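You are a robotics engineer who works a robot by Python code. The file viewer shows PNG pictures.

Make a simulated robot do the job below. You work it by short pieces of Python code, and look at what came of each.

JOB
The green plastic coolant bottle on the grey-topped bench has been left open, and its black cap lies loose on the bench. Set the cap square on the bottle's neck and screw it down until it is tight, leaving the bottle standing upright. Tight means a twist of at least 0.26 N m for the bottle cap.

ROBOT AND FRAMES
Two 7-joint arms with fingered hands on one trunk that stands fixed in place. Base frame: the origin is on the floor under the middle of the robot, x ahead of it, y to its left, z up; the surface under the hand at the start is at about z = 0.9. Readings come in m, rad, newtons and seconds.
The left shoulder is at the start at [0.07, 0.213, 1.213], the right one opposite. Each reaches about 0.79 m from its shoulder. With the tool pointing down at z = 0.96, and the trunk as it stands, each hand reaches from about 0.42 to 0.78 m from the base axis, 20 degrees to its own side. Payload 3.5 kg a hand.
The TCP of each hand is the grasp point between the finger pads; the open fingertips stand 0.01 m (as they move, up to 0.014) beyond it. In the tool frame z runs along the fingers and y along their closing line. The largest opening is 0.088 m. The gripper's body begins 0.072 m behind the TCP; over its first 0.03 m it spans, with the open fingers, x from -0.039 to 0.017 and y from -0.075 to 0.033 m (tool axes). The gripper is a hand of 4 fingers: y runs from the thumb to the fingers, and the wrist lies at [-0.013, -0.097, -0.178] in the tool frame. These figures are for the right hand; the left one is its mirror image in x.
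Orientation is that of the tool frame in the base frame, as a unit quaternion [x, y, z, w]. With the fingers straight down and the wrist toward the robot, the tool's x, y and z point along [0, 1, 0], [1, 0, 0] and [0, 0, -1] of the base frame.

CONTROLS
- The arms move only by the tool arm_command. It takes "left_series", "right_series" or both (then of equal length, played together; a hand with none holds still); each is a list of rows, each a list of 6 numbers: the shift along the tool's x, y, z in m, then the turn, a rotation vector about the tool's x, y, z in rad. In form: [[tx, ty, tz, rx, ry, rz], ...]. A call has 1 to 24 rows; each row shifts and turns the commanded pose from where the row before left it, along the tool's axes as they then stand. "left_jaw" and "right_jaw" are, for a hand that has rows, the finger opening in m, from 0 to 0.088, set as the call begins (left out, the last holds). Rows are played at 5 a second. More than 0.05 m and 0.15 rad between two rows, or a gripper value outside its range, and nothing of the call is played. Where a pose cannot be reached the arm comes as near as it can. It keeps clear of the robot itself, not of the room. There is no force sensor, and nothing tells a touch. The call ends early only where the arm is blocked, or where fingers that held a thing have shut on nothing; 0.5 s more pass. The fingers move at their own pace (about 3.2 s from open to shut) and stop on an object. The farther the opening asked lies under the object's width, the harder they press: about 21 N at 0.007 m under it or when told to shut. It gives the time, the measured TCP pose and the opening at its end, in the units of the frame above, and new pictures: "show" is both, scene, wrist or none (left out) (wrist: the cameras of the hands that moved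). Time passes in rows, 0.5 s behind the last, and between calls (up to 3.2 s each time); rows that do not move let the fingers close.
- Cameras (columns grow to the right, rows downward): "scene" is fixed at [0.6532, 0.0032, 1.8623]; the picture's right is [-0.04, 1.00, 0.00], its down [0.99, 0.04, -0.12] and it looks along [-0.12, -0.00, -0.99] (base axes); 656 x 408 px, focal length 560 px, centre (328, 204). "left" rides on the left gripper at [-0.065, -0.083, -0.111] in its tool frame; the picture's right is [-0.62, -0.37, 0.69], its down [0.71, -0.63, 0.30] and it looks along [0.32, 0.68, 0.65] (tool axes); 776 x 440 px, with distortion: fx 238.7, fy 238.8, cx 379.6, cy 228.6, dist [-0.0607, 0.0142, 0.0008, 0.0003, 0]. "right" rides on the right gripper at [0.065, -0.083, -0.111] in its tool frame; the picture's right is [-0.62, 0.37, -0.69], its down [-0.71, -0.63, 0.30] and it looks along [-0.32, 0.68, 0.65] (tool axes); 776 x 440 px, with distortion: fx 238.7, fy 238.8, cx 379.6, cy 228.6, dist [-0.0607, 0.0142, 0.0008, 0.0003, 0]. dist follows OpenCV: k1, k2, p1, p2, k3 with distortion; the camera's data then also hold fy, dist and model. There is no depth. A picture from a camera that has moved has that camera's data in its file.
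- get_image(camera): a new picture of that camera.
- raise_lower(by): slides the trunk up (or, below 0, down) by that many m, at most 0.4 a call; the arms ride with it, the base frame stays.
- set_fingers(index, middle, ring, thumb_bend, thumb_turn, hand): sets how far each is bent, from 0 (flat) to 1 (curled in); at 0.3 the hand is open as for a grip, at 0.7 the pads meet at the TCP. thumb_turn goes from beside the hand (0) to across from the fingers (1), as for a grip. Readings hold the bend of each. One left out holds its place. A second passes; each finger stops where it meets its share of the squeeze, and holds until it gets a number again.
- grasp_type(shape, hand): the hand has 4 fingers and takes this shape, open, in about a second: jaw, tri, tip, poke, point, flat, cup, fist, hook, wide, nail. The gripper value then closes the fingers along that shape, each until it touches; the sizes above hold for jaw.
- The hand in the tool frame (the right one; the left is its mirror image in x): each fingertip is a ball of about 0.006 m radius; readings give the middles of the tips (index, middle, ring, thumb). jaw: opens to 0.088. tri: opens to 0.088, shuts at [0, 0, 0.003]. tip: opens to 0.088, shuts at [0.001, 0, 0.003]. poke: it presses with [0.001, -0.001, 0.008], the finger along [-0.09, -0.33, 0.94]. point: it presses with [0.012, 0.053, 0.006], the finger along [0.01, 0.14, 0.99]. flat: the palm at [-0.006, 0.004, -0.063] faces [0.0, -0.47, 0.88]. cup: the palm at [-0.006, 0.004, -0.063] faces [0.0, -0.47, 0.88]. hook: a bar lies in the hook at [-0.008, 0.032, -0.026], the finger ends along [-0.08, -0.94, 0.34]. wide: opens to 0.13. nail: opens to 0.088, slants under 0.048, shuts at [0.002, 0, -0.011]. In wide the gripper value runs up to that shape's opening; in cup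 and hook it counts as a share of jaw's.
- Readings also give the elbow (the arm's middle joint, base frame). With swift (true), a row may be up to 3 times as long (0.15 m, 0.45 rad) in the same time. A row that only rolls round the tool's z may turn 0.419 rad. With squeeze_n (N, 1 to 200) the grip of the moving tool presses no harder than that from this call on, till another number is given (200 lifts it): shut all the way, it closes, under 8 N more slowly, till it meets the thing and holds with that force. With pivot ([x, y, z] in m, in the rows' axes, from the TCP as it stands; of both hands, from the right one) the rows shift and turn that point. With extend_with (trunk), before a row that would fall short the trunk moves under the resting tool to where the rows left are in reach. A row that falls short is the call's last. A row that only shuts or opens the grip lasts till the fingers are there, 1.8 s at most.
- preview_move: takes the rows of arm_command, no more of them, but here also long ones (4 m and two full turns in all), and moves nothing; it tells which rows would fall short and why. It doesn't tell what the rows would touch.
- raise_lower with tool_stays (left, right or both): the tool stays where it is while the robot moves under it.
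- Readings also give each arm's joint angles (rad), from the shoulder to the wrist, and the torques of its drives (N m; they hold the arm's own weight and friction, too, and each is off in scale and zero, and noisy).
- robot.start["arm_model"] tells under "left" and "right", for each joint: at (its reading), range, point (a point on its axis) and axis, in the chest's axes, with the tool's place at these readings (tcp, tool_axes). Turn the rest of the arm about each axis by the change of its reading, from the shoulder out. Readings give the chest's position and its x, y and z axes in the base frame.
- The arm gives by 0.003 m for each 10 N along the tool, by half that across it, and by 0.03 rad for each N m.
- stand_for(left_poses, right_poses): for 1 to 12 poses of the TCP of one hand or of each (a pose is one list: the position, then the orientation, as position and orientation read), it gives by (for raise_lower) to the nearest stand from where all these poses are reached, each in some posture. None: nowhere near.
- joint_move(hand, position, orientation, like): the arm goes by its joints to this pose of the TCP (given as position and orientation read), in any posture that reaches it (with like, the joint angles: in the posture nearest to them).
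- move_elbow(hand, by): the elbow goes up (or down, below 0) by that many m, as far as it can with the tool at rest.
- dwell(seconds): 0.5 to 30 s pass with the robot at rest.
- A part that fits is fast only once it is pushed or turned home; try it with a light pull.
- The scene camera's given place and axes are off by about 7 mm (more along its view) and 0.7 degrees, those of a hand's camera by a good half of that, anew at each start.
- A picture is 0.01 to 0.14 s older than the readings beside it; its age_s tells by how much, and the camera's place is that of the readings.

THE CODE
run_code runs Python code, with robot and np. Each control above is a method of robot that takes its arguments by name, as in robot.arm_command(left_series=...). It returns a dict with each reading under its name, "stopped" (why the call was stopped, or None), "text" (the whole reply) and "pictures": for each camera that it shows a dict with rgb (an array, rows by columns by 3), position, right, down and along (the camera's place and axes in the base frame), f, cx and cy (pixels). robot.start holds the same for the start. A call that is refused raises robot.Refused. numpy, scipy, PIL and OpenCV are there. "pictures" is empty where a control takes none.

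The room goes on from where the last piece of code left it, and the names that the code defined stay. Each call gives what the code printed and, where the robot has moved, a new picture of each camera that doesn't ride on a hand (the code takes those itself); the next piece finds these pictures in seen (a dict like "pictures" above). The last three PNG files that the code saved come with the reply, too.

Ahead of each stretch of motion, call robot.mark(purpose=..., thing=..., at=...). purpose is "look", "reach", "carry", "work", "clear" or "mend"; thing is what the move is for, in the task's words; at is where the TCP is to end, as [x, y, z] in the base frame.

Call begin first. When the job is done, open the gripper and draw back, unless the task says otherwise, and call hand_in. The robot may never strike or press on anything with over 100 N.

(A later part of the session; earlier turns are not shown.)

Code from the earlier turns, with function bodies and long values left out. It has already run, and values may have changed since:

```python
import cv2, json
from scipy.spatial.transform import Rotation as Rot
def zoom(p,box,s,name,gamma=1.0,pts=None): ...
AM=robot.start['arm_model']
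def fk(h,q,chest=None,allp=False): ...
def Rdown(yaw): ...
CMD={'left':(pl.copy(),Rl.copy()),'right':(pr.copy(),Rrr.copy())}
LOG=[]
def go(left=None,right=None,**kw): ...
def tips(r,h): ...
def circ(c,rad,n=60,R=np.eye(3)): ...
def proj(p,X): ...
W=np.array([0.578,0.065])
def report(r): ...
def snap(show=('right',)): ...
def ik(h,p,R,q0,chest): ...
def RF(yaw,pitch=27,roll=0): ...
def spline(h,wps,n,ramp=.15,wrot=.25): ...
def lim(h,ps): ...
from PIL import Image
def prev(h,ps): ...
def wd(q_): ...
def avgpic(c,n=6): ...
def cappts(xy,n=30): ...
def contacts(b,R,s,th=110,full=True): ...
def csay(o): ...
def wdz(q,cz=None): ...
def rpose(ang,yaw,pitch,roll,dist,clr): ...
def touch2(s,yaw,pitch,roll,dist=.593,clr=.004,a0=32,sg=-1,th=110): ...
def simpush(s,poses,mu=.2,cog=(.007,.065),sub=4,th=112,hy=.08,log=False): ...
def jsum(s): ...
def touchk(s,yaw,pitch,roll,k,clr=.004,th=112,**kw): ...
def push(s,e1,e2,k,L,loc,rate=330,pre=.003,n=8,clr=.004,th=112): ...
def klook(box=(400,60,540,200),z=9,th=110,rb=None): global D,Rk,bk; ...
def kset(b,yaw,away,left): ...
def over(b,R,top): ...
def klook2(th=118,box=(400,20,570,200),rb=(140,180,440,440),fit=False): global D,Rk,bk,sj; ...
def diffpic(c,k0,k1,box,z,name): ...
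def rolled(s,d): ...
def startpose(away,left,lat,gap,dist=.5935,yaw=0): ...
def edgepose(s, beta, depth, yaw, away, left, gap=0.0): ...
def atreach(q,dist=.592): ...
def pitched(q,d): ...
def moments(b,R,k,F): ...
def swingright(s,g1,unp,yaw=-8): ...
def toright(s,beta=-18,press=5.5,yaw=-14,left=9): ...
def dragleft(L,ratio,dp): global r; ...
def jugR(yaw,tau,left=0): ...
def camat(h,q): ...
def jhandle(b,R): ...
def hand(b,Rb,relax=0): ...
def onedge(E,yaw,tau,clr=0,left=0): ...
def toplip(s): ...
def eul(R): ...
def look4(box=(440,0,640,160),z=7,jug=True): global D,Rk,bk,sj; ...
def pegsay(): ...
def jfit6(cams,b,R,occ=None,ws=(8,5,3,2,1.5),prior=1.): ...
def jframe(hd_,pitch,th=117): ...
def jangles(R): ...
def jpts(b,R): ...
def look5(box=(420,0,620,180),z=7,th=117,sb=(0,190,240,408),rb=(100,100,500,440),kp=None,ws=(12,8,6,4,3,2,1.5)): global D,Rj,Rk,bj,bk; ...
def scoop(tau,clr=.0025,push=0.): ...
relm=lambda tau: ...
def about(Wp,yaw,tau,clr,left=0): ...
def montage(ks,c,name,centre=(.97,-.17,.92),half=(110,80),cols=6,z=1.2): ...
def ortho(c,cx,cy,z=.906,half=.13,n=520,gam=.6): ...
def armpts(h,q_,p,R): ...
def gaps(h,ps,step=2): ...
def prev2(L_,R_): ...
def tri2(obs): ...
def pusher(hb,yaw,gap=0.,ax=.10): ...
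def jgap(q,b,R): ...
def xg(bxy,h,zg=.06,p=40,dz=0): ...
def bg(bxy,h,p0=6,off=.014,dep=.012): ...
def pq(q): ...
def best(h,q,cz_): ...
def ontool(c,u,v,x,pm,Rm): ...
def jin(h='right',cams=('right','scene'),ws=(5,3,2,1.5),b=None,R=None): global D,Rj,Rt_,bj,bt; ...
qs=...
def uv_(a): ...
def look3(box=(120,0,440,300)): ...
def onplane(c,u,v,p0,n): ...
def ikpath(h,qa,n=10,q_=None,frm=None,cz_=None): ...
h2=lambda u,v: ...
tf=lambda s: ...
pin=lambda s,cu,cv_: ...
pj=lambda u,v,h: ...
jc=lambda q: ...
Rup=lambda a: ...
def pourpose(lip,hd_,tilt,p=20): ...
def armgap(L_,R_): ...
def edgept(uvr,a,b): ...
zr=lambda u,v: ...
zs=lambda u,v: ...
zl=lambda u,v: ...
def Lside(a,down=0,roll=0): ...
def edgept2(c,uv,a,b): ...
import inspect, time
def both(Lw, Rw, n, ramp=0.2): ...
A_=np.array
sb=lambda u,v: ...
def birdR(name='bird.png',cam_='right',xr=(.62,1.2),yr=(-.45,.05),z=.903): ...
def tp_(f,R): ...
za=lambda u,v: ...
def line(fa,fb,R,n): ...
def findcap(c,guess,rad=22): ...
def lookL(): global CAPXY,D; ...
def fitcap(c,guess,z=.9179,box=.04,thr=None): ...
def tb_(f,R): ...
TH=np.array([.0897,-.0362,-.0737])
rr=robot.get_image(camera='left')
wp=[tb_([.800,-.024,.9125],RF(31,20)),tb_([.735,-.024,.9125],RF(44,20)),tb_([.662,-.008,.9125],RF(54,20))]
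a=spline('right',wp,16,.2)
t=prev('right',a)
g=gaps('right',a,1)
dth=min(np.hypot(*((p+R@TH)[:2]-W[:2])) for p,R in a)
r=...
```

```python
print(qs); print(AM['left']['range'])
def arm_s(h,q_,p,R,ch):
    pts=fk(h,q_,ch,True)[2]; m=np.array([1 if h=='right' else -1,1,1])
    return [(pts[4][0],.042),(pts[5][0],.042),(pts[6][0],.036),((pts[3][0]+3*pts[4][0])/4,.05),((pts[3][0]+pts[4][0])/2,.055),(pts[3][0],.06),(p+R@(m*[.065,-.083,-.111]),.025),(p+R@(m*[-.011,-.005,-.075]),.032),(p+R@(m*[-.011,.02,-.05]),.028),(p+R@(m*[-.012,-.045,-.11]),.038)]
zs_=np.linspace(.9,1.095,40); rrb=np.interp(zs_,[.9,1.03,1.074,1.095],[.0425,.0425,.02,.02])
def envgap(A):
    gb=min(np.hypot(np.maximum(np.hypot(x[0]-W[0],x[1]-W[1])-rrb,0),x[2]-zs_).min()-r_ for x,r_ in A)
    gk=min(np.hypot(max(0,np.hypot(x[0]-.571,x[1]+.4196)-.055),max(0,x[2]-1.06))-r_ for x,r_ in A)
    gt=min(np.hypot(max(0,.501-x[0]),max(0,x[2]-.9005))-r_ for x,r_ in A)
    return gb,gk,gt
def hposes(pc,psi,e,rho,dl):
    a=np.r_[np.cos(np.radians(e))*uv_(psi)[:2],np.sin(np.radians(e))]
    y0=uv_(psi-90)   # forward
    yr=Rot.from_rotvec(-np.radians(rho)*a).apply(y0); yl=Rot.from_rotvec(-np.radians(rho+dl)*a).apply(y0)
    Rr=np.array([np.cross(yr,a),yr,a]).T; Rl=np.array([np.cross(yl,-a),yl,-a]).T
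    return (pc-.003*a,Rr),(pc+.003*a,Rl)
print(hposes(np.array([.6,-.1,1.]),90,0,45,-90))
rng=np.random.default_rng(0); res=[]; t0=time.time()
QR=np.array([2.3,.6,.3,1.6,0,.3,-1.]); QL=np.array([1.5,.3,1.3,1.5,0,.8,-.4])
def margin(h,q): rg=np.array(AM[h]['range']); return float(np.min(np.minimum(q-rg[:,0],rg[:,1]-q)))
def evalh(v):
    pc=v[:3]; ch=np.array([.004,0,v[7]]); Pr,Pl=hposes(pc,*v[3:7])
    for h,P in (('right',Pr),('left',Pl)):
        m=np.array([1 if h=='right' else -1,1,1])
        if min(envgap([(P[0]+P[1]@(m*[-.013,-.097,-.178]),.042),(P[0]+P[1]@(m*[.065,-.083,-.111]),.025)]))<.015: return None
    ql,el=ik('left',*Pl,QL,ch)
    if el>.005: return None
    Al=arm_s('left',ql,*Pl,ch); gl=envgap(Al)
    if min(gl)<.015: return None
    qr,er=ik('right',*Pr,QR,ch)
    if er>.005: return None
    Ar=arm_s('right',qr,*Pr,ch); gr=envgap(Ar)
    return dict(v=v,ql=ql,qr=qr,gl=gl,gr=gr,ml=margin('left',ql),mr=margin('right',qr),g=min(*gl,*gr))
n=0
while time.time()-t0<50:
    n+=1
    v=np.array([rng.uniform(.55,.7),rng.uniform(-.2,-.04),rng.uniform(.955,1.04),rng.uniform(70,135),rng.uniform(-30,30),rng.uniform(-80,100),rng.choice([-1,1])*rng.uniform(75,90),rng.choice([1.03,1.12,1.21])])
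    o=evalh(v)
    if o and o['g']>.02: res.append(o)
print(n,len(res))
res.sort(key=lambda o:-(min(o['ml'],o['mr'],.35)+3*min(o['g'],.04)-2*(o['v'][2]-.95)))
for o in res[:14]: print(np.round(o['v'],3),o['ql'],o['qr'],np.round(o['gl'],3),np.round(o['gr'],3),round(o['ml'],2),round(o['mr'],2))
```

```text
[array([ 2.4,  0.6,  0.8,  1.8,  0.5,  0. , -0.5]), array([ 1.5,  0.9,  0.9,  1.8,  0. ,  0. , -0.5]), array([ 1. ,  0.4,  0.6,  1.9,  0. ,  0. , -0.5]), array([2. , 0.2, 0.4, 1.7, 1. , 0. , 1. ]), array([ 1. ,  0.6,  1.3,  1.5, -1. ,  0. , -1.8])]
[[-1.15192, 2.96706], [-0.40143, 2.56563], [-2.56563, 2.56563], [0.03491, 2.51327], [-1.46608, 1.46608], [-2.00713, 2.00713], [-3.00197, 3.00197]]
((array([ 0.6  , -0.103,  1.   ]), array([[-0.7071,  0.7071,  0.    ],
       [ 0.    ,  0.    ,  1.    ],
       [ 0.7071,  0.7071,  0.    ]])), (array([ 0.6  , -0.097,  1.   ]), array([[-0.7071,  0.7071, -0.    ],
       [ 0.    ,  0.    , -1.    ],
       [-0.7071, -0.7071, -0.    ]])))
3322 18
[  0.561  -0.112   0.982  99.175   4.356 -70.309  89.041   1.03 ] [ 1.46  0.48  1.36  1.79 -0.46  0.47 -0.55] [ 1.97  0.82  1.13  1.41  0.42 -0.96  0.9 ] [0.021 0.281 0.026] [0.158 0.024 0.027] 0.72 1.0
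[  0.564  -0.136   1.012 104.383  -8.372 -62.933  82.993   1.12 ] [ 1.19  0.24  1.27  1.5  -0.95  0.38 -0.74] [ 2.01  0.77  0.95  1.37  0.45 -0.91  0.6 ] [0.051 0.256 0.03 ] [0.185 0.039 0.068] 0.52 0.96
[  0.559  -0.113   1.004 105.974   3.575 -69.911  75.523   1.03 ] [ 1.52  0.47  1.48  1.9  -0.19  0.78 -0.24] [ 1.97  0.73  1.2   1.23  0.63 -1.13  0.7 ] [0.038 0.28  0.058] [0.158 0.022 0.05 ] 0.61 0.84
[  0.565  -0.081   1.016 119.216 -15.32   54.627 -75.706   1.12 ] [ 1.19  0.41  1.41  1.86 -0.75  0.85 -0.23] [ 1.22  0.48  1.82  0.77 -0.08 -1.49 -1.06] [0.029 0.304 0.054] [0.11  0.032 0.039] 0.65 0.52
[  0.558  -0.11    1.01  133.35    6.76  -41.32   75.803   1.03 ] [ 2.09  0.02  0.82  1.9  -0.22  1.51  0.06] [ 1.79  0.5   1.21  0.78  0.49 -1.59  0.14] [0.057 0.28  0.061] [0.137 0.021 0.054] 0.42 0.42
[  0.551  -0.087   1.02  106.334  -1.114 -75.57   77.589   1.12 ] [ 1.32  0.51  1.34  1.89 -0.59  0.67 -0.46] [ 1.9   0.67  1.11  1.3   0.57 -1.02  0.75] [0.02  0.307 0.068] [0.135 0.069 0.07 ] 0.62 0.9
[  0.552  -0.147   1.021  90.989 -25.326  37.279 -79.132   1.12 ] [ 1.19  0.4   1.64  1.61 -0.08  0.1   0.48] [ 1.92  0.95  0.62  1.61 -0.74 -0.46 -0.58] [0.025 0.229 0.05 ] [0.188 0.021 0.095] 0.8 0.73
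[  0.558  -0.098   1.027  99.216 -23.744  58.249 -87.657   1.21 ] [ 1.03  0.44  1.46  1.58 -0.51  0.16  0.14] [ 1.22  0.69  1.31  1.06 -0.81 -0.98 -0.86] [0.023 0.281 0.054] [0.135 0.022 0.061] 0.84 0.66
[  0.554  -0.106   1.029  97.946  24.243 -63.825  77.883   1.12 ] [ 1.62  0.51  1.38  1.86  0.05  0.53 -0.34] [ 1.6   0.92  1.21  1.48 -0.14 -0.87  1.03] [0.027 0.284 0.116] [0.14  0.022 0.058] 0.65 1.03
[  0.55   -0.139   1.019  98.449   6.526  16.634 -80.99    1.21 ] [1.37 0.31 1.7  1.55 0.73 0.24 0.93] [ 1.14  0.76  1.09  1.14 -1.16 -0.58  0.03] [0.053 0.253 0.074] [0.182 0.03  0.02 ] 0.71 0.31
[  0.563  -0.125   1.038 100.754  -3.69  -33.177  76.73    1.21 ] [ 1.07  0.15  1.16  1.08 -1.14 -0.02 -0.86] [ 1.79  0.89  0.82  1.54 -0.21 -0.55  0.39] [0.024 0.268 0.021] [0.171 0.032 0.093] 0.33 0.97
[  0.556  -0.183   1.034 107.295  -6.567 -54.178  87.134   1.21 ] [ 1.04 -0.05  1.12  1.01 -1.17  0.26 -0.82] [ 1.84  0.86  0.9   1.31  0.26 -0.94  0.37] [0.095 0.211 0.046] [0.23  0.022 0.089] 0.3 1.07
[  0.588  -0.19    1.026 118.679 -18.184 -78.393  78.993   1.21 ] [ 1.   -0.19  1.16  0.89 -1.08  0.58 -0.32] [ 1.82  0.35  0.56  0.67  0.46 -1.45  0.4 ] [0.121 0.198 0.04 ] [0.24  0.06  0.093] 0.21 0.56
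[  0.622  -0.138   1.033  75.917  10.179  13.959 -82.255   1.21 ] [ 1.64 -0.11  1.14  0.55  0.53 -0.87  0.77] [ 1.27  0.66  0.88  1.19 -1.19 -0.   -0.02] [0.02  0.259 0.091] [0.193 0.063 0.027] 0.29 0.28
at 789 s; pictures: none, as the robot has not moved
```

```python
QR=np.array([1.97,.8,1.1,1.4,.4,-.96,.9]); QL=np.array([1.4,.4,1.36,1.7,-.5,.45,-.55])
def sc_(o): return min(o['g'],.045)+.25*min(o['v'][0],.6)-.25*o['v'][2]+.02*min(o['ml'],o['mr'],.4)
bestH=evalh(np.array([.565,-.12,.99,98,0,-72,88,1.035])); t0=time.time()
while time.time()-t0<35:
    v=bestH['v']+rng.normal(size=8)*[.005,.006,.005,3,3,4,2,0]*rng.choice([.4,1]); v[6]=np.clip(v[6],85,90); v[2]=min(v[2],1.01)
    o=evalh(v)
    if o and sc_(o)>sc_(bestH): bestH=o
o=bestH; print(np.round(o['v'],3),o['ql'],o['qr'],np.round(o['gl'],3),np.round(o['gr'],3),round(o['ml'],2),round(o['mr'],2))
Pr,Pl=hposes(o['v'][:3],*o['v'][3:7]); print(Pr,Pl)
```

```text
[  0.547  -0.115   1.01  104.672  -2.649 -75.632  85.272   1.035] [ 1.41  0.45  1.44  1.9  -0.51  0.71 -0.5 ] [ 2.14  0.7   0.97  1.32  0.52 -1.15  0.88] [0.044 0.278 0.05 ] [0.164 0.044 0.062] 0.61 0.83
(array([ 0.5473, -0.1179,  1.0101]), array([[ 0.9342,  0.2514, -0.253 ],
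       [ 0.2565,  0.0195,  0.9664],
       [ 0.2479, -0.9677, -0.0462]])) (array([ 0.5458, -0.1121,  1.0099]), array([[ 0.1735,  0.9518,  0.253 ],
       [-0.0017,  0.2572, -0.9664],
       [-0.9848,  0.1673,  0.0462]]))
at 789 s; pictures: none, as the robot has not moved
```

```python
p0,R0_=CMD['right']
a=spline('right',[(p0+[.006,-.001,.006],R0_),(p0+[.012,-.003,.07],RF(56,14))],6,.3); t=prev('right',a); g=gaps('right',a,1); dth=min(np.hypot(*((p+R@TH)[:2]-W[:2])) for p,R in a); print(t,g,dth)
if t.startswith('every') and dth>.075:
    robot.mark(purpose='reach',thing='black cap',at=[.675,-.013,.9115])
    r=go(right=a)
    SHOW=['left','right']
    r=robot.grasp_type(shape='tri',hand='right'); LOG.append(r)
    r=robot.grasp_type(shape='tri',hand='left'); LOG.append(r); report(r)
    D=snap(('right','left'))
```

```text
every row is in reach
 ('bottle 0.056 black 0.115 table 0.028 ikerr -0.000', array([ 2.3 ,  0.04,  0.08,  1.17, -0.69, -0.44, -0.45])) 0.10765701195264138
t 790.1 stopped None chest [0.0038, -0.0004, 1.0318]
right [ 0.641  -0.0405  0.9671] err mm [-0.3  0.4 -2. ] rot [-0.0066  0.0022 -0.0077] w 0.1353 bend [0.06, 0.35, 0.08, 0.06, 0.02]
   tips [[0.0099, 0.074, -0.0135], [-0.0092, 0.0446, 0.0032], [-0.0268, 0.0747, -0.0121], [0.0897, -0.0362, -0.0737]]
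   q [2.311, 0.035, 0.079, 1.19, -0.681, -0.429, -0.452] tau [14.43, 1.09, 1.61, -5.23, -0.33, 0.51, 0.06]
t 791.9 stopped None chest [0.0039, -0.0003, 1.0318]
left [0.6874 0.1549 1.0262] err mm [ 0.7  0.7 -1.2] rot [-0.0001 -0.0004 -0.0026] w 0.0789 bend [0.32, 0.31, 0.93, 0.36, 0.98]
   tips [[-0.0068, 0.0476, 0.0021], [0.0084, 0.0494, 0.0036], [0.0206, -0.0059, -0.0431], [-0.0008, -0.0492, 0.0011]]
   q [2.129, 0.304, 0.691, 0.703, 0.257, -0.99, -0.614] tau [15.23, -1.51, 3.69, -4.55, -0.81, 0.21, 0.12]
right [ 0.6409 -0.0403  0.9668] err mm [-0.4  0.6 -2.3] rot [-0.0066  0.0022 -0.0077] w 0.0814 bend [0.32, 0.3, 0.95, 0.35, 0.97]
   tips [[0.0063, 0.0458, 0.0034], [-0.0067, 0.0498, 0.0026], [-0.0203, -0.0056, -0.0463], [0.0005, -0.0498, 0.0013]]
   q [2.311, 0.035, 0.079, 1.19, -0.681, -0.428, -0.452] tau [14.93, 1.29, 1.66, -5.38, -0.37, 0.56, 0.01]
at 793 s; pictures: scene, right.png, left.png
```

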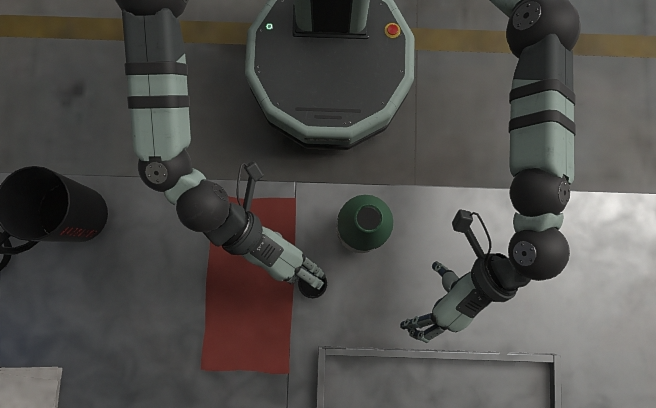

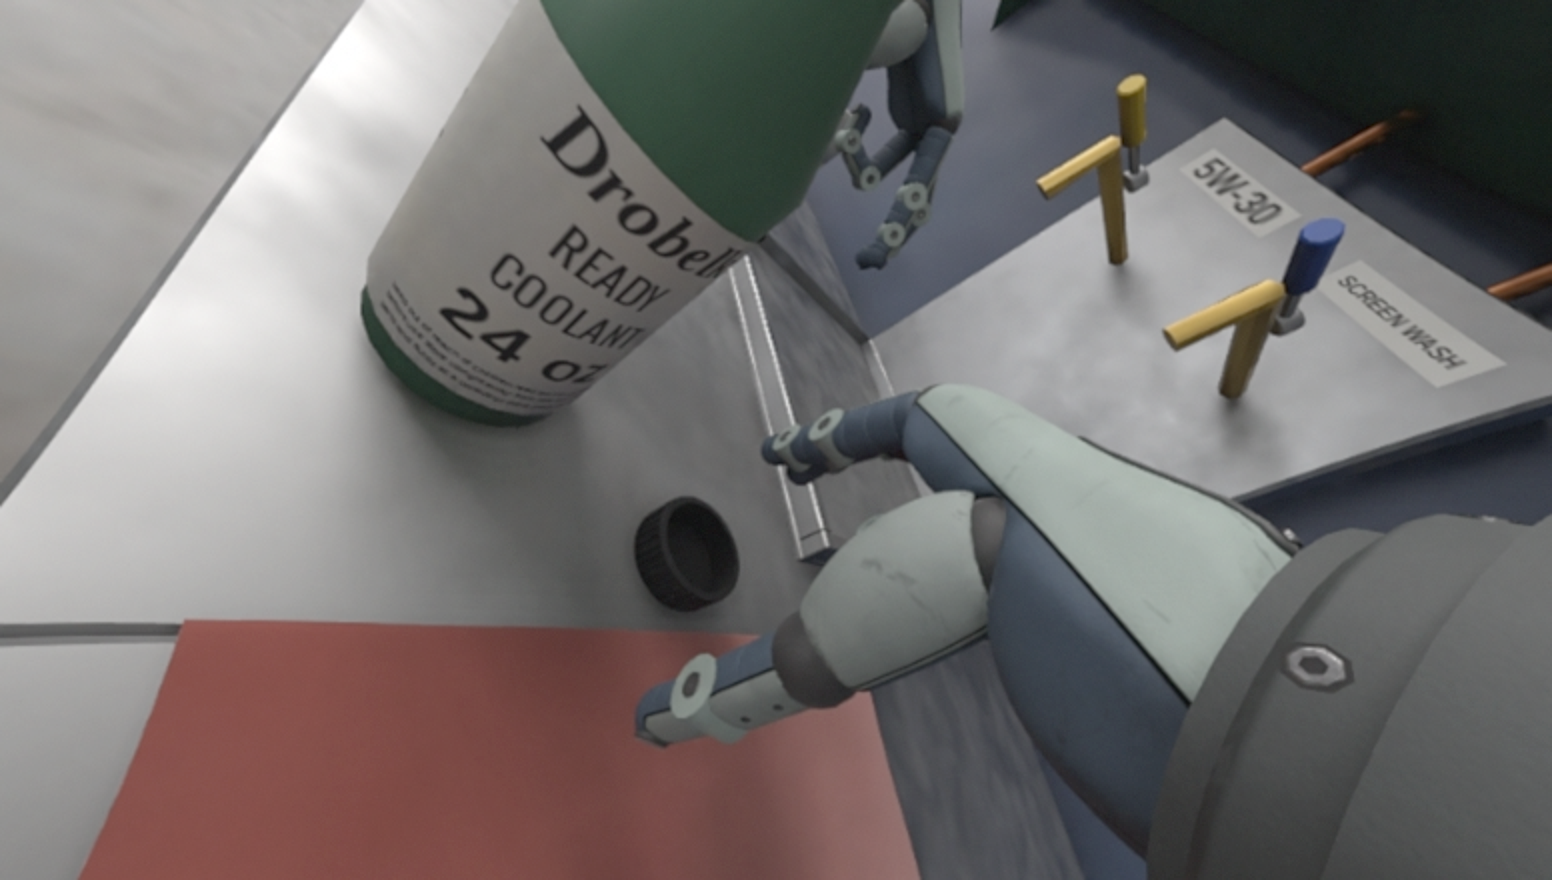

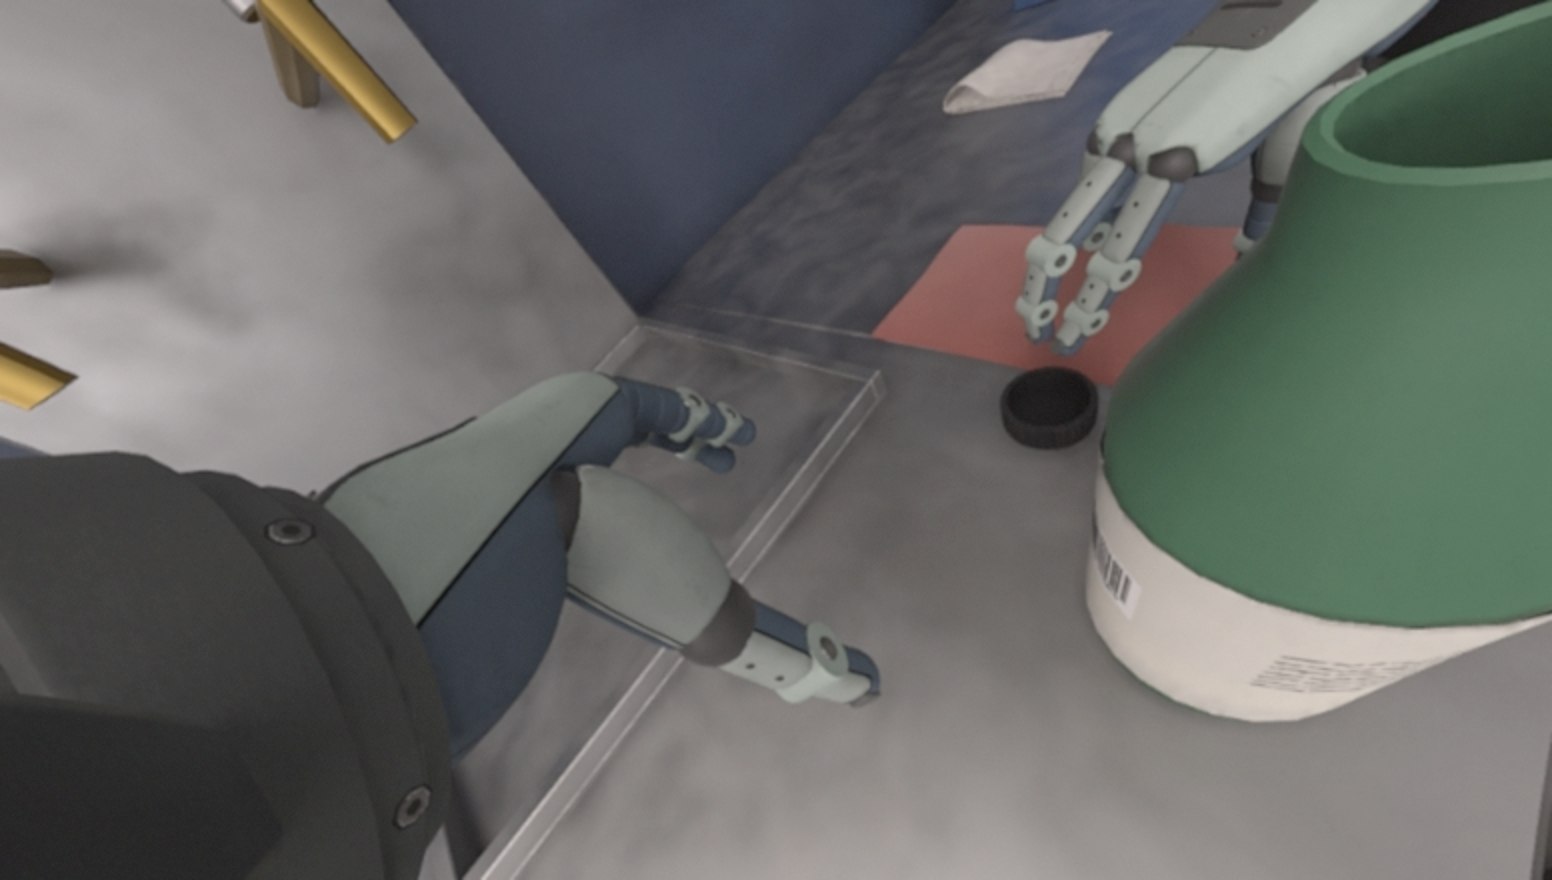

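```python
import time
D=snap(('right','left'))
Image.fromarray(D['scene']['rgb']).resize((1312,816)).save('scene.png')
print(bestH)
print(CMD)
report(LOG[-1])
```

```text
{'v': array([  0.5466,  -0.115 ,   1.01  , 104.6721,  -2.649 , -75.632 ,
        85.2717,   1.035 ]), 'ql': array([ 1.41,  0.45,  1.44,  1.9 , -0.51,  0.71, -0.5 ]), 'qr': array([ 2.14,  0.7 ,  0.97,  1.32,  0.52, -1.15,  0.88]), 'gl': (np.float64(0.04436529825037333), np.float64(0.27837336361119697), np.float64(0.0501904036638559)), 'gr': (np.float64(0.16426529360745917), np.float64(0.04446787765092742), np.float64(0.06186910490106237)), 'ml': 0.61327, 'mr': 0.8270599999999999, 'g': np.float64(0.04436529825037333)}
{'left': (array([0.6867, 0.1542, 1.0274]), array([[ 0.4101,  0.9067, -0.0984],
       [ 0.8367, -0.417 , -0.3551],
       [-0.363 ,  0.0633, -0.9296]])), 'right': (array([ 0.6413, -0.0409,  0.9691]), array([[-0.829 ,  0.5426,  0.1353],
       [ 0.5592,  0.8044,  0.2006],
       [-0.    ,  0.2419, -0.9703]]))}
t 791.9 stopped None chest [0.0039, -0.0003, 1.0318]
left [0.6874 0.1549 1.0262] err mm [ 0.7  0.7 -1.2] rot [-0.0001 -0.0004 -0.0026] w 0.0789 bend [0.32, 0.31, 0.93, 0.36, 0.98]
   tips [[-0.0068, 0.0476, 0.0021], [0.0084, 0.0494, 0.0036], [0.0206, -0.0059, -0.0431], [-0.0008, -0.0492, 0.0011]]
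   q [2.129, 0.304, 0.691, 0.703, 0.257, -0.99, -0.614] tau [15.23, -1.51, 3.69, -4.55, -0.81, 0.21, 0.12]
right [ 0.6409 -0.0403  0.9668] err mm [-0.4  0.6 -2.3] rot [-0.0066  0.0022 -0.0077] w 0.0814 bend [0.32, 0.3, 0.95, 0.35, 0.97]
   tips [[0.0063, 0.0458, 0.0034], [-0.0067, 0.0498, 0.0026], [-0.0203, -0.0056, -0.0463], [0.0005, -0.0498, 0.0013]]
   q [2.311, 0.035, 0.079, 1.19, -0.681, -0.428, -0.452] tau [14.93, 1.29, 1.66, -5.38, -0.37, 0.56, 0.01]
at 795 s; pictures: right.png, left.png, scene.png
```

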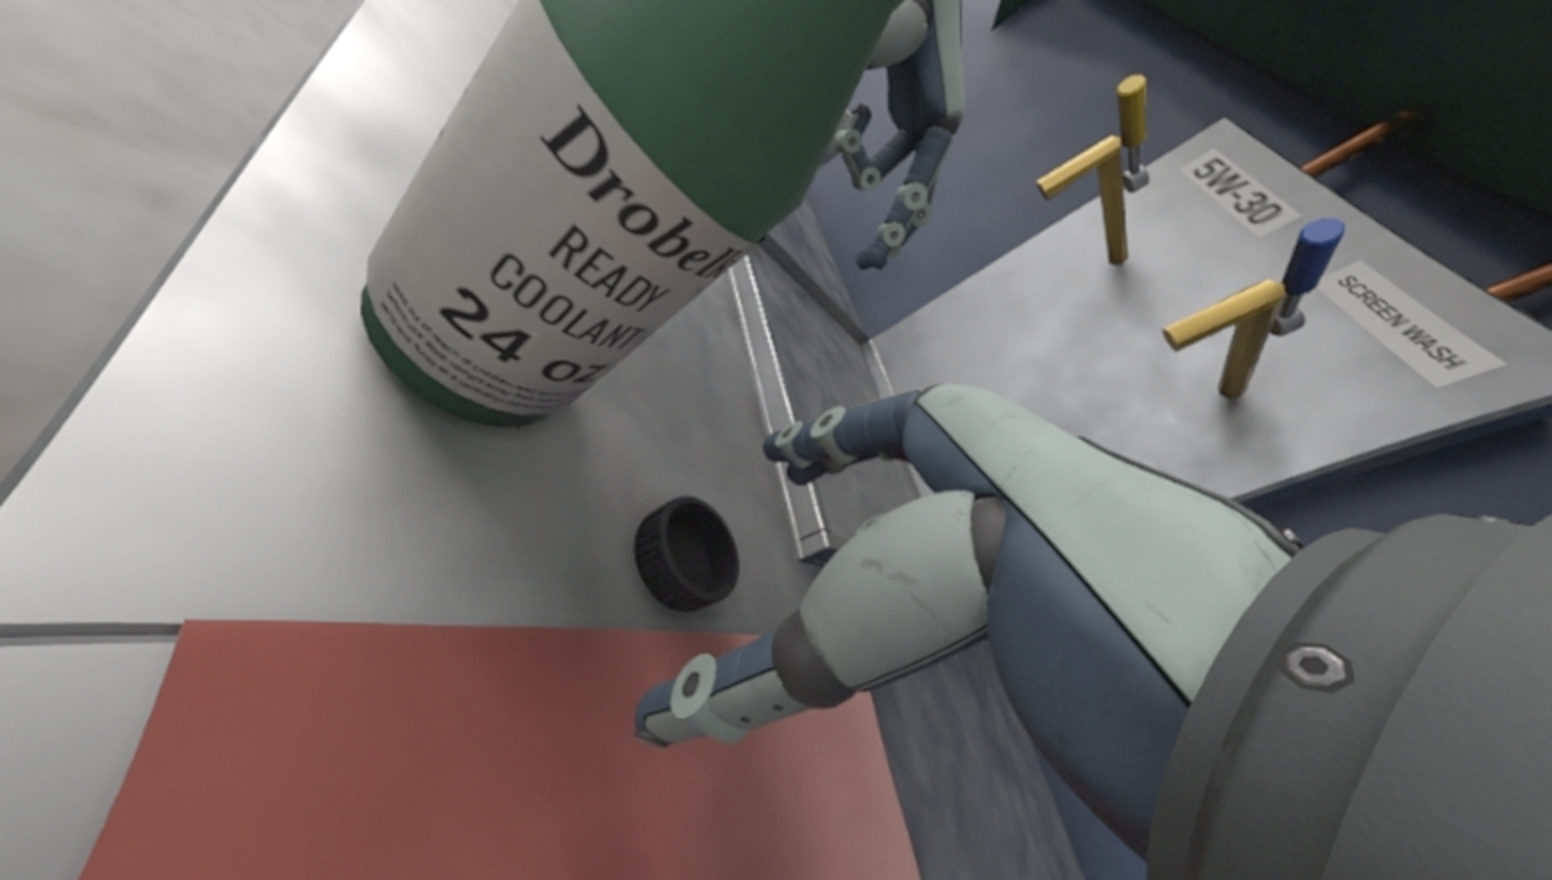

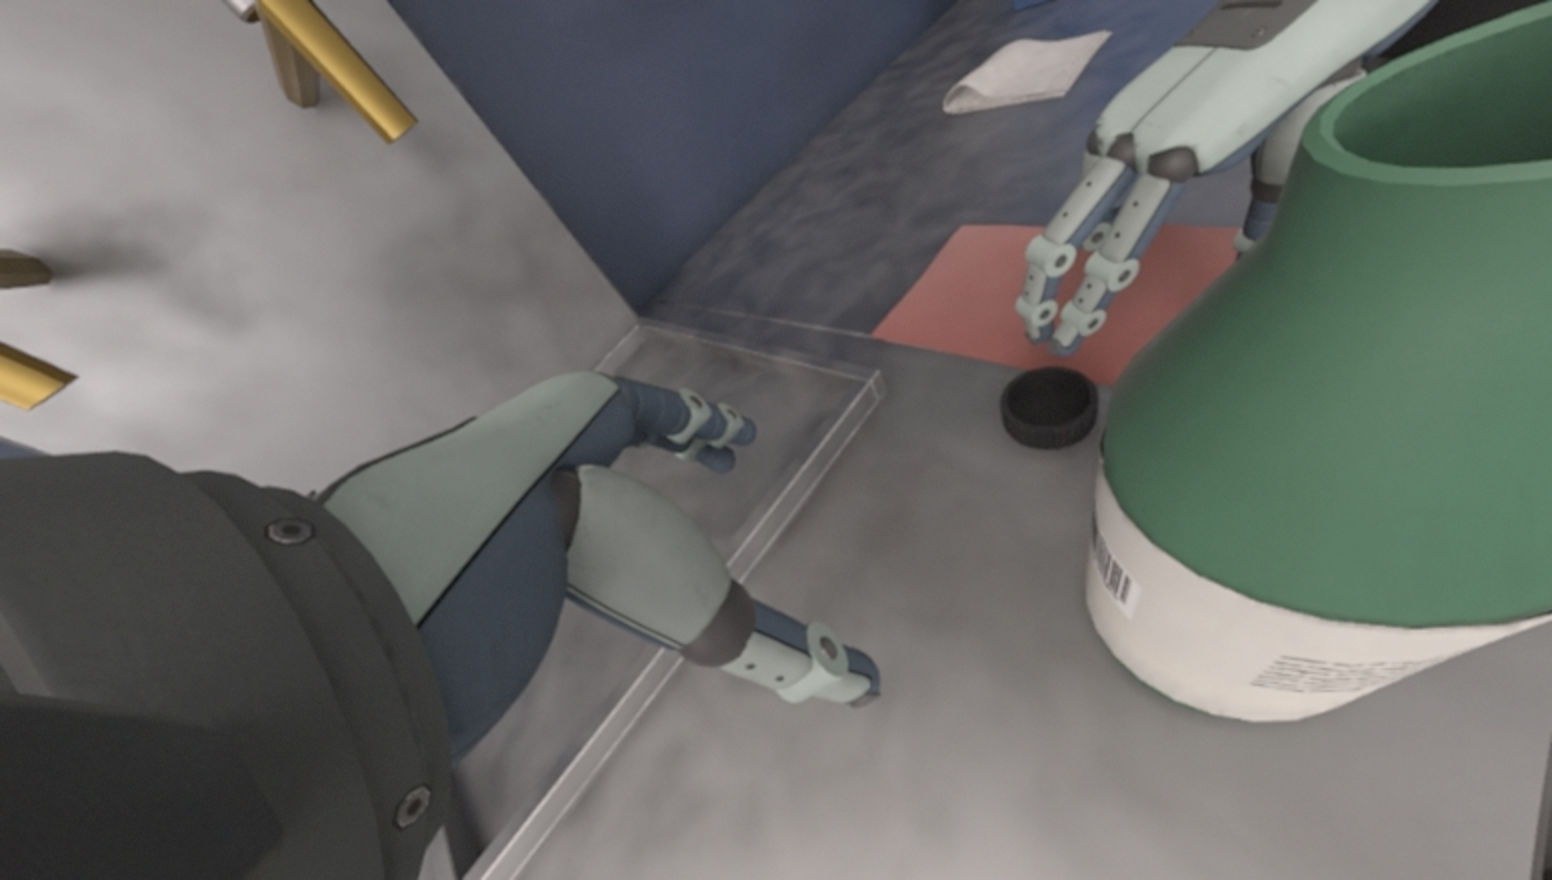

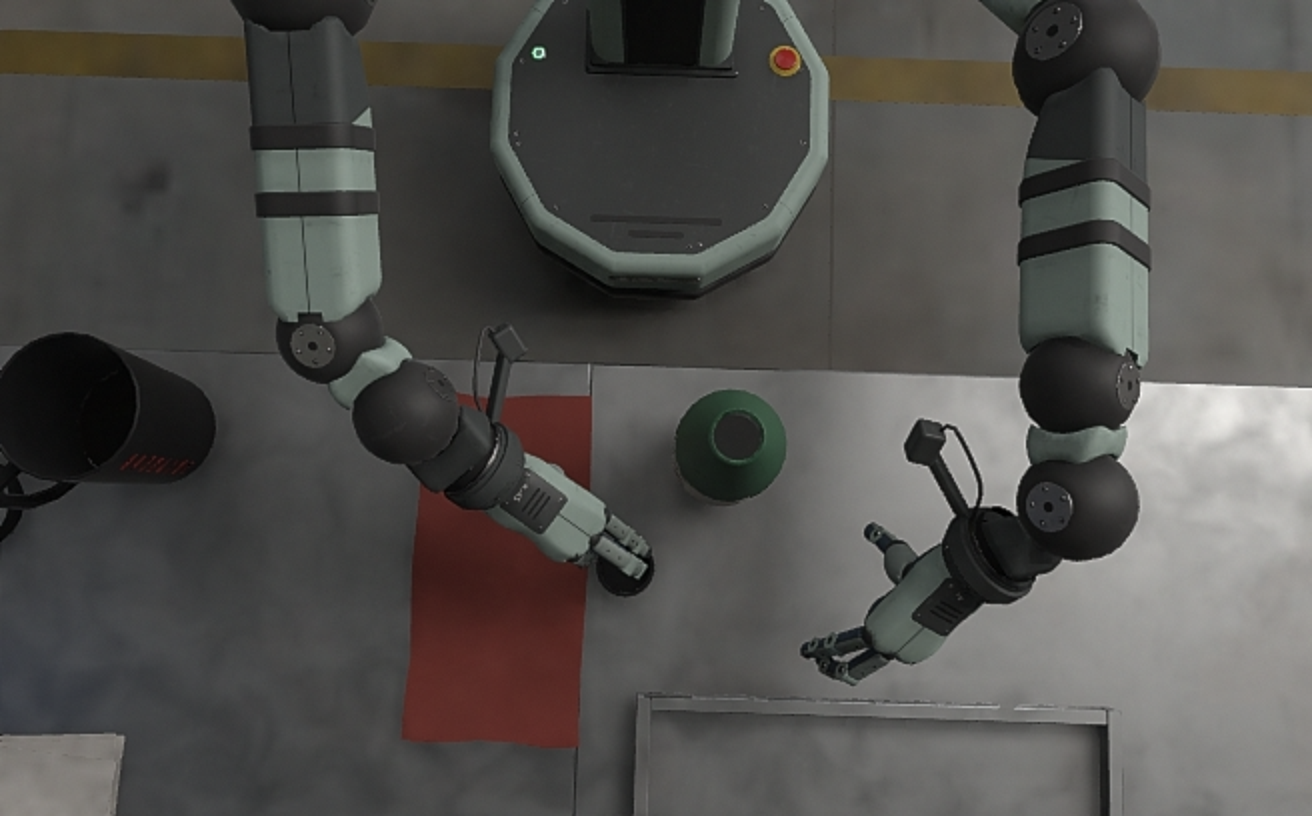

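```python
from scipy.optimize import least_squares, minimize
from scipy.spatial import ConvexHull
def sil_pts(c,px,rad=45,thr=None,s=4):
    u,v=map(int,px); box=(u-rad,v-rad,u+rad,v+rad)
    im=np.array(Image.fromarray(c['rgb']).crop(box).resize((2*rad*s,2*rad*s),Image.BICUBIC)).astype(float).max(2)
    im=cv2.GaussianBlur(im,(0,0),2)
    if thr is None: thr=(np.percentile(im,10)+np.percentile(im,60))/2+4
    m=(im<thr).astype(np.uint8); n,lab=cv2.connectedComponents(m); m=(lab==lab[rad*s,rad*s]).astype(np.uint8)
    ct=max(cv2.findContours(m,cv2.RETR_EXTERNAL,cv2.CHAIN_APPROX_NONE)[0],key=len)[:,0,:]
    return (ct[::6]+.5)/s+box[:2],thr
def hull_d(P2,q):
    h=ConvexHull(P2); return (q@h.equations[:,:2].T+h.equations[:,2]).max(1)
out=[]
for cn,px in (('right',(343,276)),('left',(524,203))):
    c=D[cn]; q,thr=sil_pts(c,px,34)
    s=least_squares(lambda x:hull_d(proj(c,cappts(x[:2],60)),q)-x[2],[.675,-.013,0],loss='soft_l1',f_scale=.3,x_scale=[.001,.001,1])
    print(cn,thr,s.x.round(4),np.median(abs(s.fun)))
    out.append(zoom(c,(px[0]-40,px[1]-40,px[0]+40,px[1]+40),8,None,.6,proj(c,cappts(s.x[:2],60))))
Image.fromarray(np.hstack(out)).save('z.png')
```

```text
right 32.06238502646585 [ 0.6724 -0.0148 -0.3876] 0.564582827649815
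left 40.3284360545663 [ 0.6765 -0.0134  0.2651] 0.3765070127857541
at 795 s; pictures: z.png
```

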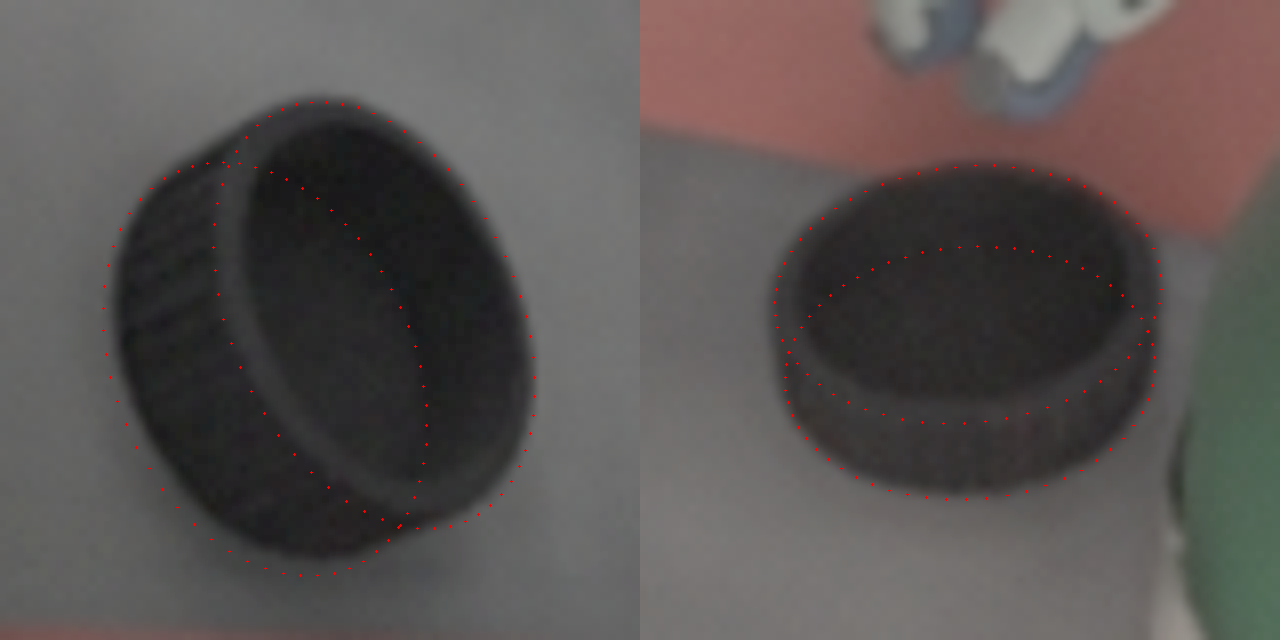

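```python
Q={cn:sil_pts(D[cn],px,34)[0] for cn,px in (('right',(343,276)),('left',(524,203)))}
def cp3(x,n=60,r=.0241,h=.0174): return np.vstack([circ([x[0],x[1],x[2]+dz],r,n) for dz in (0,h)])
for cs in (['right'],['left'],['right','left']):
    s=least_squares(lambda x:np.concatenate([hull_d(proj(D[cn],cp3(x)),Q[cn]) for cn in cs]),[.675,-.013,.9005],loss='soft_l1',f_scale=.3,x_scale=.001)
    print(cs,s.x.round(4),np.median(abs(s.fun)))
    s2=least_squares(lambda x:np.concatenate([hull_d(proj(D[cn],cp3([x[0],x[1],.9005],60,x[2],x[3])),Q[cn]) for cn in cs]),[.675,-.013,.024,.017],loss='soft_l1',f_scale=.3,x_scale=.001)
    print(cs,s2.x.round(4),np.median(abs(s2.fun)))
px=proj(D['scene'],A_([[.675,-.013,.91]]))[0].astype(int)
o=[zoom(D['scene'],(px[0]-20,px[1]-20,px[0]+20,px[1]+20),16,None,.5,proj(D['scene'],cp3(s.x)))]
for cn,px in (('right',(343,276)),('left',(524,203))): o.append(zoom(D[cn],(px[0]-40,px[1]-40,px[0]+40,px[1]+40),8,None,.6,proj(D[cn],cp3(s.x))))
Image.fromarray(np.hstack(o)).save('z.png')
```

```text
['right'] [ 0.6743 -0.0139  0.8987] 0.5431547332067055
['right'] [ 0.6743 -0.0144  0.025   0.0148] 0.34544313167688934
['left'] [ 0.6754 -0.0109  0.9038] 0.3575579550016599
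['left'] [ 0.6771 -0.0144  0.025   0.0154] 0.21397561886658423
['right', 'left'] [ 0.6758 -0.0144  0.8983] 0.9162168449421415
['right', 'left'] [ 0.6758 -0.0145  0.0258  0.0138] 0.6680519898540354
at 795 s; pictures: z.png
```

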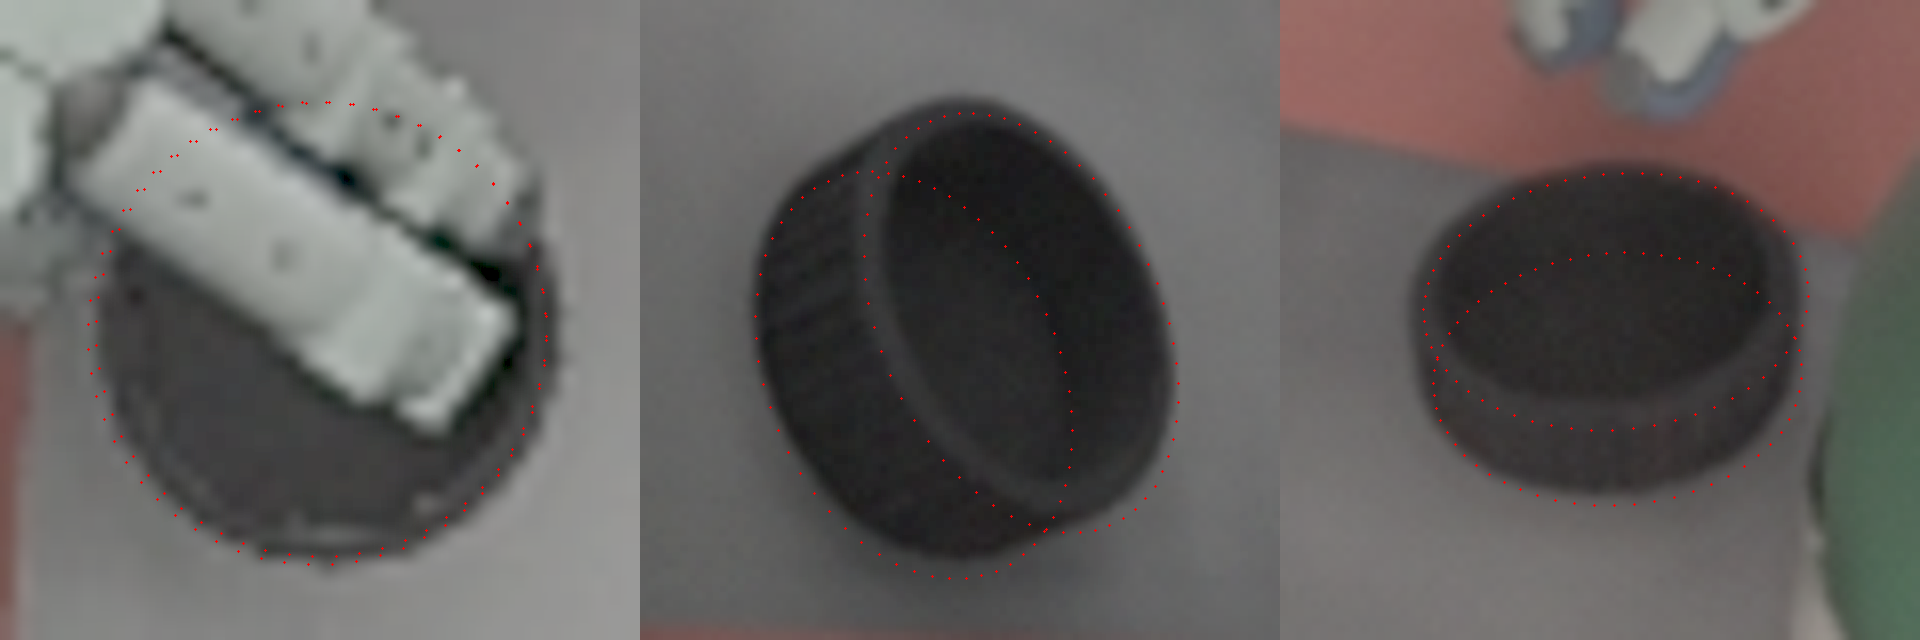

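```python
print(QL,QR)
print([j['range'] for j in robot.start['arm_model']['right']['joints']] if 'joints' in robot.start['arm_model']['right'] else robot.start['arm_model']['right'].keys())
rng=np.random.default_rng(5); res2=[]; t0=time.time(); n_=0
while time.time()-t0<50:
    v=A_([rng.uniform(.58,.72),rng.uniform(-.15,.15),rng.uniform(.975,1.06),rng.uniform(60,125),rng.uniform(-45,20),rng.uniform(-110,110),rng.choice([-1,1])*rng.uniform(68,100),rng.uniform(.8,1.27)])
    o=evalh(v); n_+=1
    if o: res2.append(o)
print(n_,len(res2))
for o in sorted(res2,key=lambda o:-o['v'][0])[:25]: print(o['v'].round(3),round(o['g'],3),round(o['ml'],2),round(o['mr'],2))
```

```text
[ 1.4   0.4   1.36  1.7  -0.5   0.45 -0.55] [ 1.97  0.8   1.1   1.4   0.4  -0.96  0.9 ]
dict_keys(['at', 'range', 'point', 'axis', 'slides', 'tcp', 'tool_axes'])
1589 37
[  0.704   0.037   1.003  77.297  10.25  -49.136  70.047   1.001] 0.038 0.39 0.79
[  0.693  -0.045   1.06   93.88   10.953  17.771 -89.071   1.098] 0.021 0.38 0.76
[  0.691   0.04    1.006  78.306   9.405 -53.247  68.94    0.992] 0.043 0.73 0.8
[  0.676   0.072   1.034  89.047 -22.043  43.488 -73.783   0.895] 0.042 0.83 0.61
[  0.673   0.142   0.985 106.421  -1.9   -18.9   -70.728   0.935] 0.012 0.66 0.37
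[  0.671   0.069   1.054  93.231 -11.919 -18.976 -68.424   1.102] 0.025 0.61 0.72
[  0.668   0.074   1.054  88.335 -26.188  13.05  -76.592   1.247] 0.031 0.49 0.66
[  0.664   0.094   1.006  66.207  -6.781 -96.778  97.654   1.042] -0.017 0.51 0.47
[  0.657   0.084   1.022  93.711 -29.448  33.029 -98.261   0.889] 0.022 0.78 0.6
[  0.657   0.122   1.041 115.829 -23.235 -30.4   -70.647   1.2  ] 0.03 0.77 0.18
[  0.652   0.141   0.981  85.969  11.471 -72.967  71.856   1.092] -0.023 1.2 0.54
[  0.647   0.111   1.028  94.489 -32.747  33.826 -91.821   0.902] 0.013 0.72 0.54
[  0.645   0.008   1.03   65.235  18.717 -43.639  78.915   1.066] 0.029 0.37 0.8
[  0.642   0.037   1.037  72.56  -11.211  65.701 -75.193   1.053] 0.013 0.99 0.64
[  0.632   0.09    1.029  89.394  -8.129 -64.494  72.422   1.003] -0.01 1.02 0.56
[  0.63    0.122   0.992 112.951 -11.756  29.348 -97.641   1.125] 0.011 0.91 0.17
[  0.63    0.085   1.034  82.61   12.516 -65.203  83.971   0.944] -0.019 1.12 0.78
[  0.627   0.142   1.037  76.013  11.609 -66.3    79.189   1.246] -0.038 0.75 0.63
[  0.623   0.115   1.005  92.306   3.726 -33.626 -90.311   1.063] -0.027 0.08 0.76
[  0.619   0.129   1.019  93.219 -14.258 -32.174 -82.948   1.064] -0.03 0.33 0.62
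[  0.611   0.148   1.045  83.617  17.542 -56.132  81.687   0.974] -0.038 1.1 0.71
[  0.61    0.11    1.009  85.412 -15.284  69.79  -76.258   1.022] -0.027 0.98 0.66
[  0.609   0.094   1.02   71.818   2.41  -82.524  91.776   1.256] -0.032 0.68 0.74
[  0.608   0.127   1.043  83.34  -30.835  -2.9   -76.926   0.875] -0.03 0.57 0.45
[  0.603   0.138   1.038 108.709 -29.956  66.594 -78.173   1.071] -0.001 0.71 0.29
at 795 s; pictures: none, as the robot has not moved
```

```python
def scoreH(o): 
    v=o['v']; return min(o['g'],.045)*20+min(o['ml'],.5)+min(o['mr'],.5)+min(abs(v[6]),88)*.03-max(0,v[2]-.975)*5-abs(v[7]-1.032)*2
t0=time.time(); outs=[]
for seed in ([0.691,0.04,1.006,78.3,9.4,-53.2,70,1.032],[0.676,0.072,1.034,89,-22,43.5,-74,1.0]):
    cur=evalh(A_(seed)); t0=time.time()
    if cur is None: print('seed no'); continue
    while time.time()-t0<25:
        v=cur['v']+rng.normal(size=8)*A_([.005,.008,.005,2.5,2.5,3,2,.008])*rng.choice([.5,1,2])
        o=evalh(v)
        if o and scoreH(o)>scoreH(cur): cur=o
    outs.append(cur); print(cur)
```

```text
{'v': array([  0.6894,   0.0608,   1.0108,  87.4496,  15.534 , -65.9667,
        87.9668,   1.0202]), 'ql': array([ 1.64,  0.58,  1.34,  1.03, -0.23, -0.56, -0.29]), 'qr': array([ 1.72,  0.25,  1.38,  0.82,  0.23, -0.74,  1.14]), 'gl': (np.float64(0.04708334001107851), np.float64(0.4671291517386455), np.float64(0.06267217526889515)), 'gr': (np.float64(0.04764691912185966), np.float64(0.12395572718665582), np.float64(0.04616120918941738)), 'ml': 0.98143, 'mr': 0.65143, 'g': np.float64(0.04616120918941738)}
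{'v': array([  0.6912,   0.0457,   1.0122,  84.3807, -18.2633,  33.7188,
       -89.6054,   1.0463]), 'ql': array([ 1.6 ,  0.38,  1.49,  0.66,  0.29, -1.02,  0.76]), 'qr': array([ 1.69,  0.35,  1.06,  1.05, -0.49, -0.18, -0.32]), 'gl': (np.float64(0.04717524678510028), np.float64(0.44063871250450964), np.float64(0.04547928032472229)), 'gr': (np.float64(0.05113156777252475), np.float64(0.10533932197018525), np.float64(0.05888300376387715)), 'ml': 0.62509, 'mr': 0.75143, 'g': np.float64(0.04547928032472229)}
at 795 s; pictures: none, as the robot has not moved
```

```python
HV=A_([0.695,0.040,1.010,84,-18,34,-90,1.032]); print(evalh(HV))
Pr,Pl=hposes(HV[:3],*HV[3:7])
CP=A_([.6748,-.0140]); RP=Rdown(52)
pre_=(np.r_[CP,.930],RP)
ps=spline('right',[(A_([.668,-.020,.950]),RF(53,4)),pre_],8,.25)
print(lim('right',ps),prev('right',ps),gaps('right',ps))
Plb=(Pl[0]-.045*Pl[1][:,2],Pl[1])
print(prev2([CMD['left'],CMD['left'],CMD['left'],Plb,Pl],[pre_,(np.r_[CP,.9115],RP),(np.r_[CP,.95],RP),Pr,Pr]))
```

```text
{'v': array([  0.695,   0.04 ,   1.01 ,  84.   , -18.   ,  34.   , -90.   ,
         1.032]), 'ql': array([ 1.63,  0.34,  1.46,  0.6 ,  0.27, -1.06,  0.8 ]), 'qr': array([ 1.71,  0.35,  1.07,  1.04, -0.48, -0.19, -0.3 ]), 'gl': (np.float64(0.048687345526326684), np.float64(0.43621822542740224), np.float64(0.043502802983657746)), 'gr': (np.float64(0.05521736973103974), np.float64(0.1046201045488325), np.float64(0.056777936010711495)), 'ml': 0.56509, 'mr': 0.75143, 'g': np.float64(0.043502802983657746)}
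(np.float64(0.01), np.float64(0.046)) every row is in reach
 ('bottle 0.043 black 0.140 table 0.052 ikerr -0.000', array([ 2.03, -0.1 ,  0.17,  0.67, -0.48, -0.82, -0.33]))
left hand would fall short: row 4, 5 (row 4: the arm is stretched; short by 0.063 m and 1.536 rad; another posture of the arm reaches the last pose; with extend_with the robot looks for a place from which the rows are in reach)
left fingertips at the last pose, as now bent (base frame): [[0.729, 0.026, 0.974], [0.716, 0.024, 0.965], [0.68, 0.086, 0.987], [0.671, 0.058, 1.048]]
right fingertips at the last pose, as now bent (base frame): [[0.731, 0.046, 1.039], [0.74, 0.041, 1.029], [0.695, -0.015, 1.003], [0.652, 0.033, 0.981]]
at 797 s; pictures: scene
```

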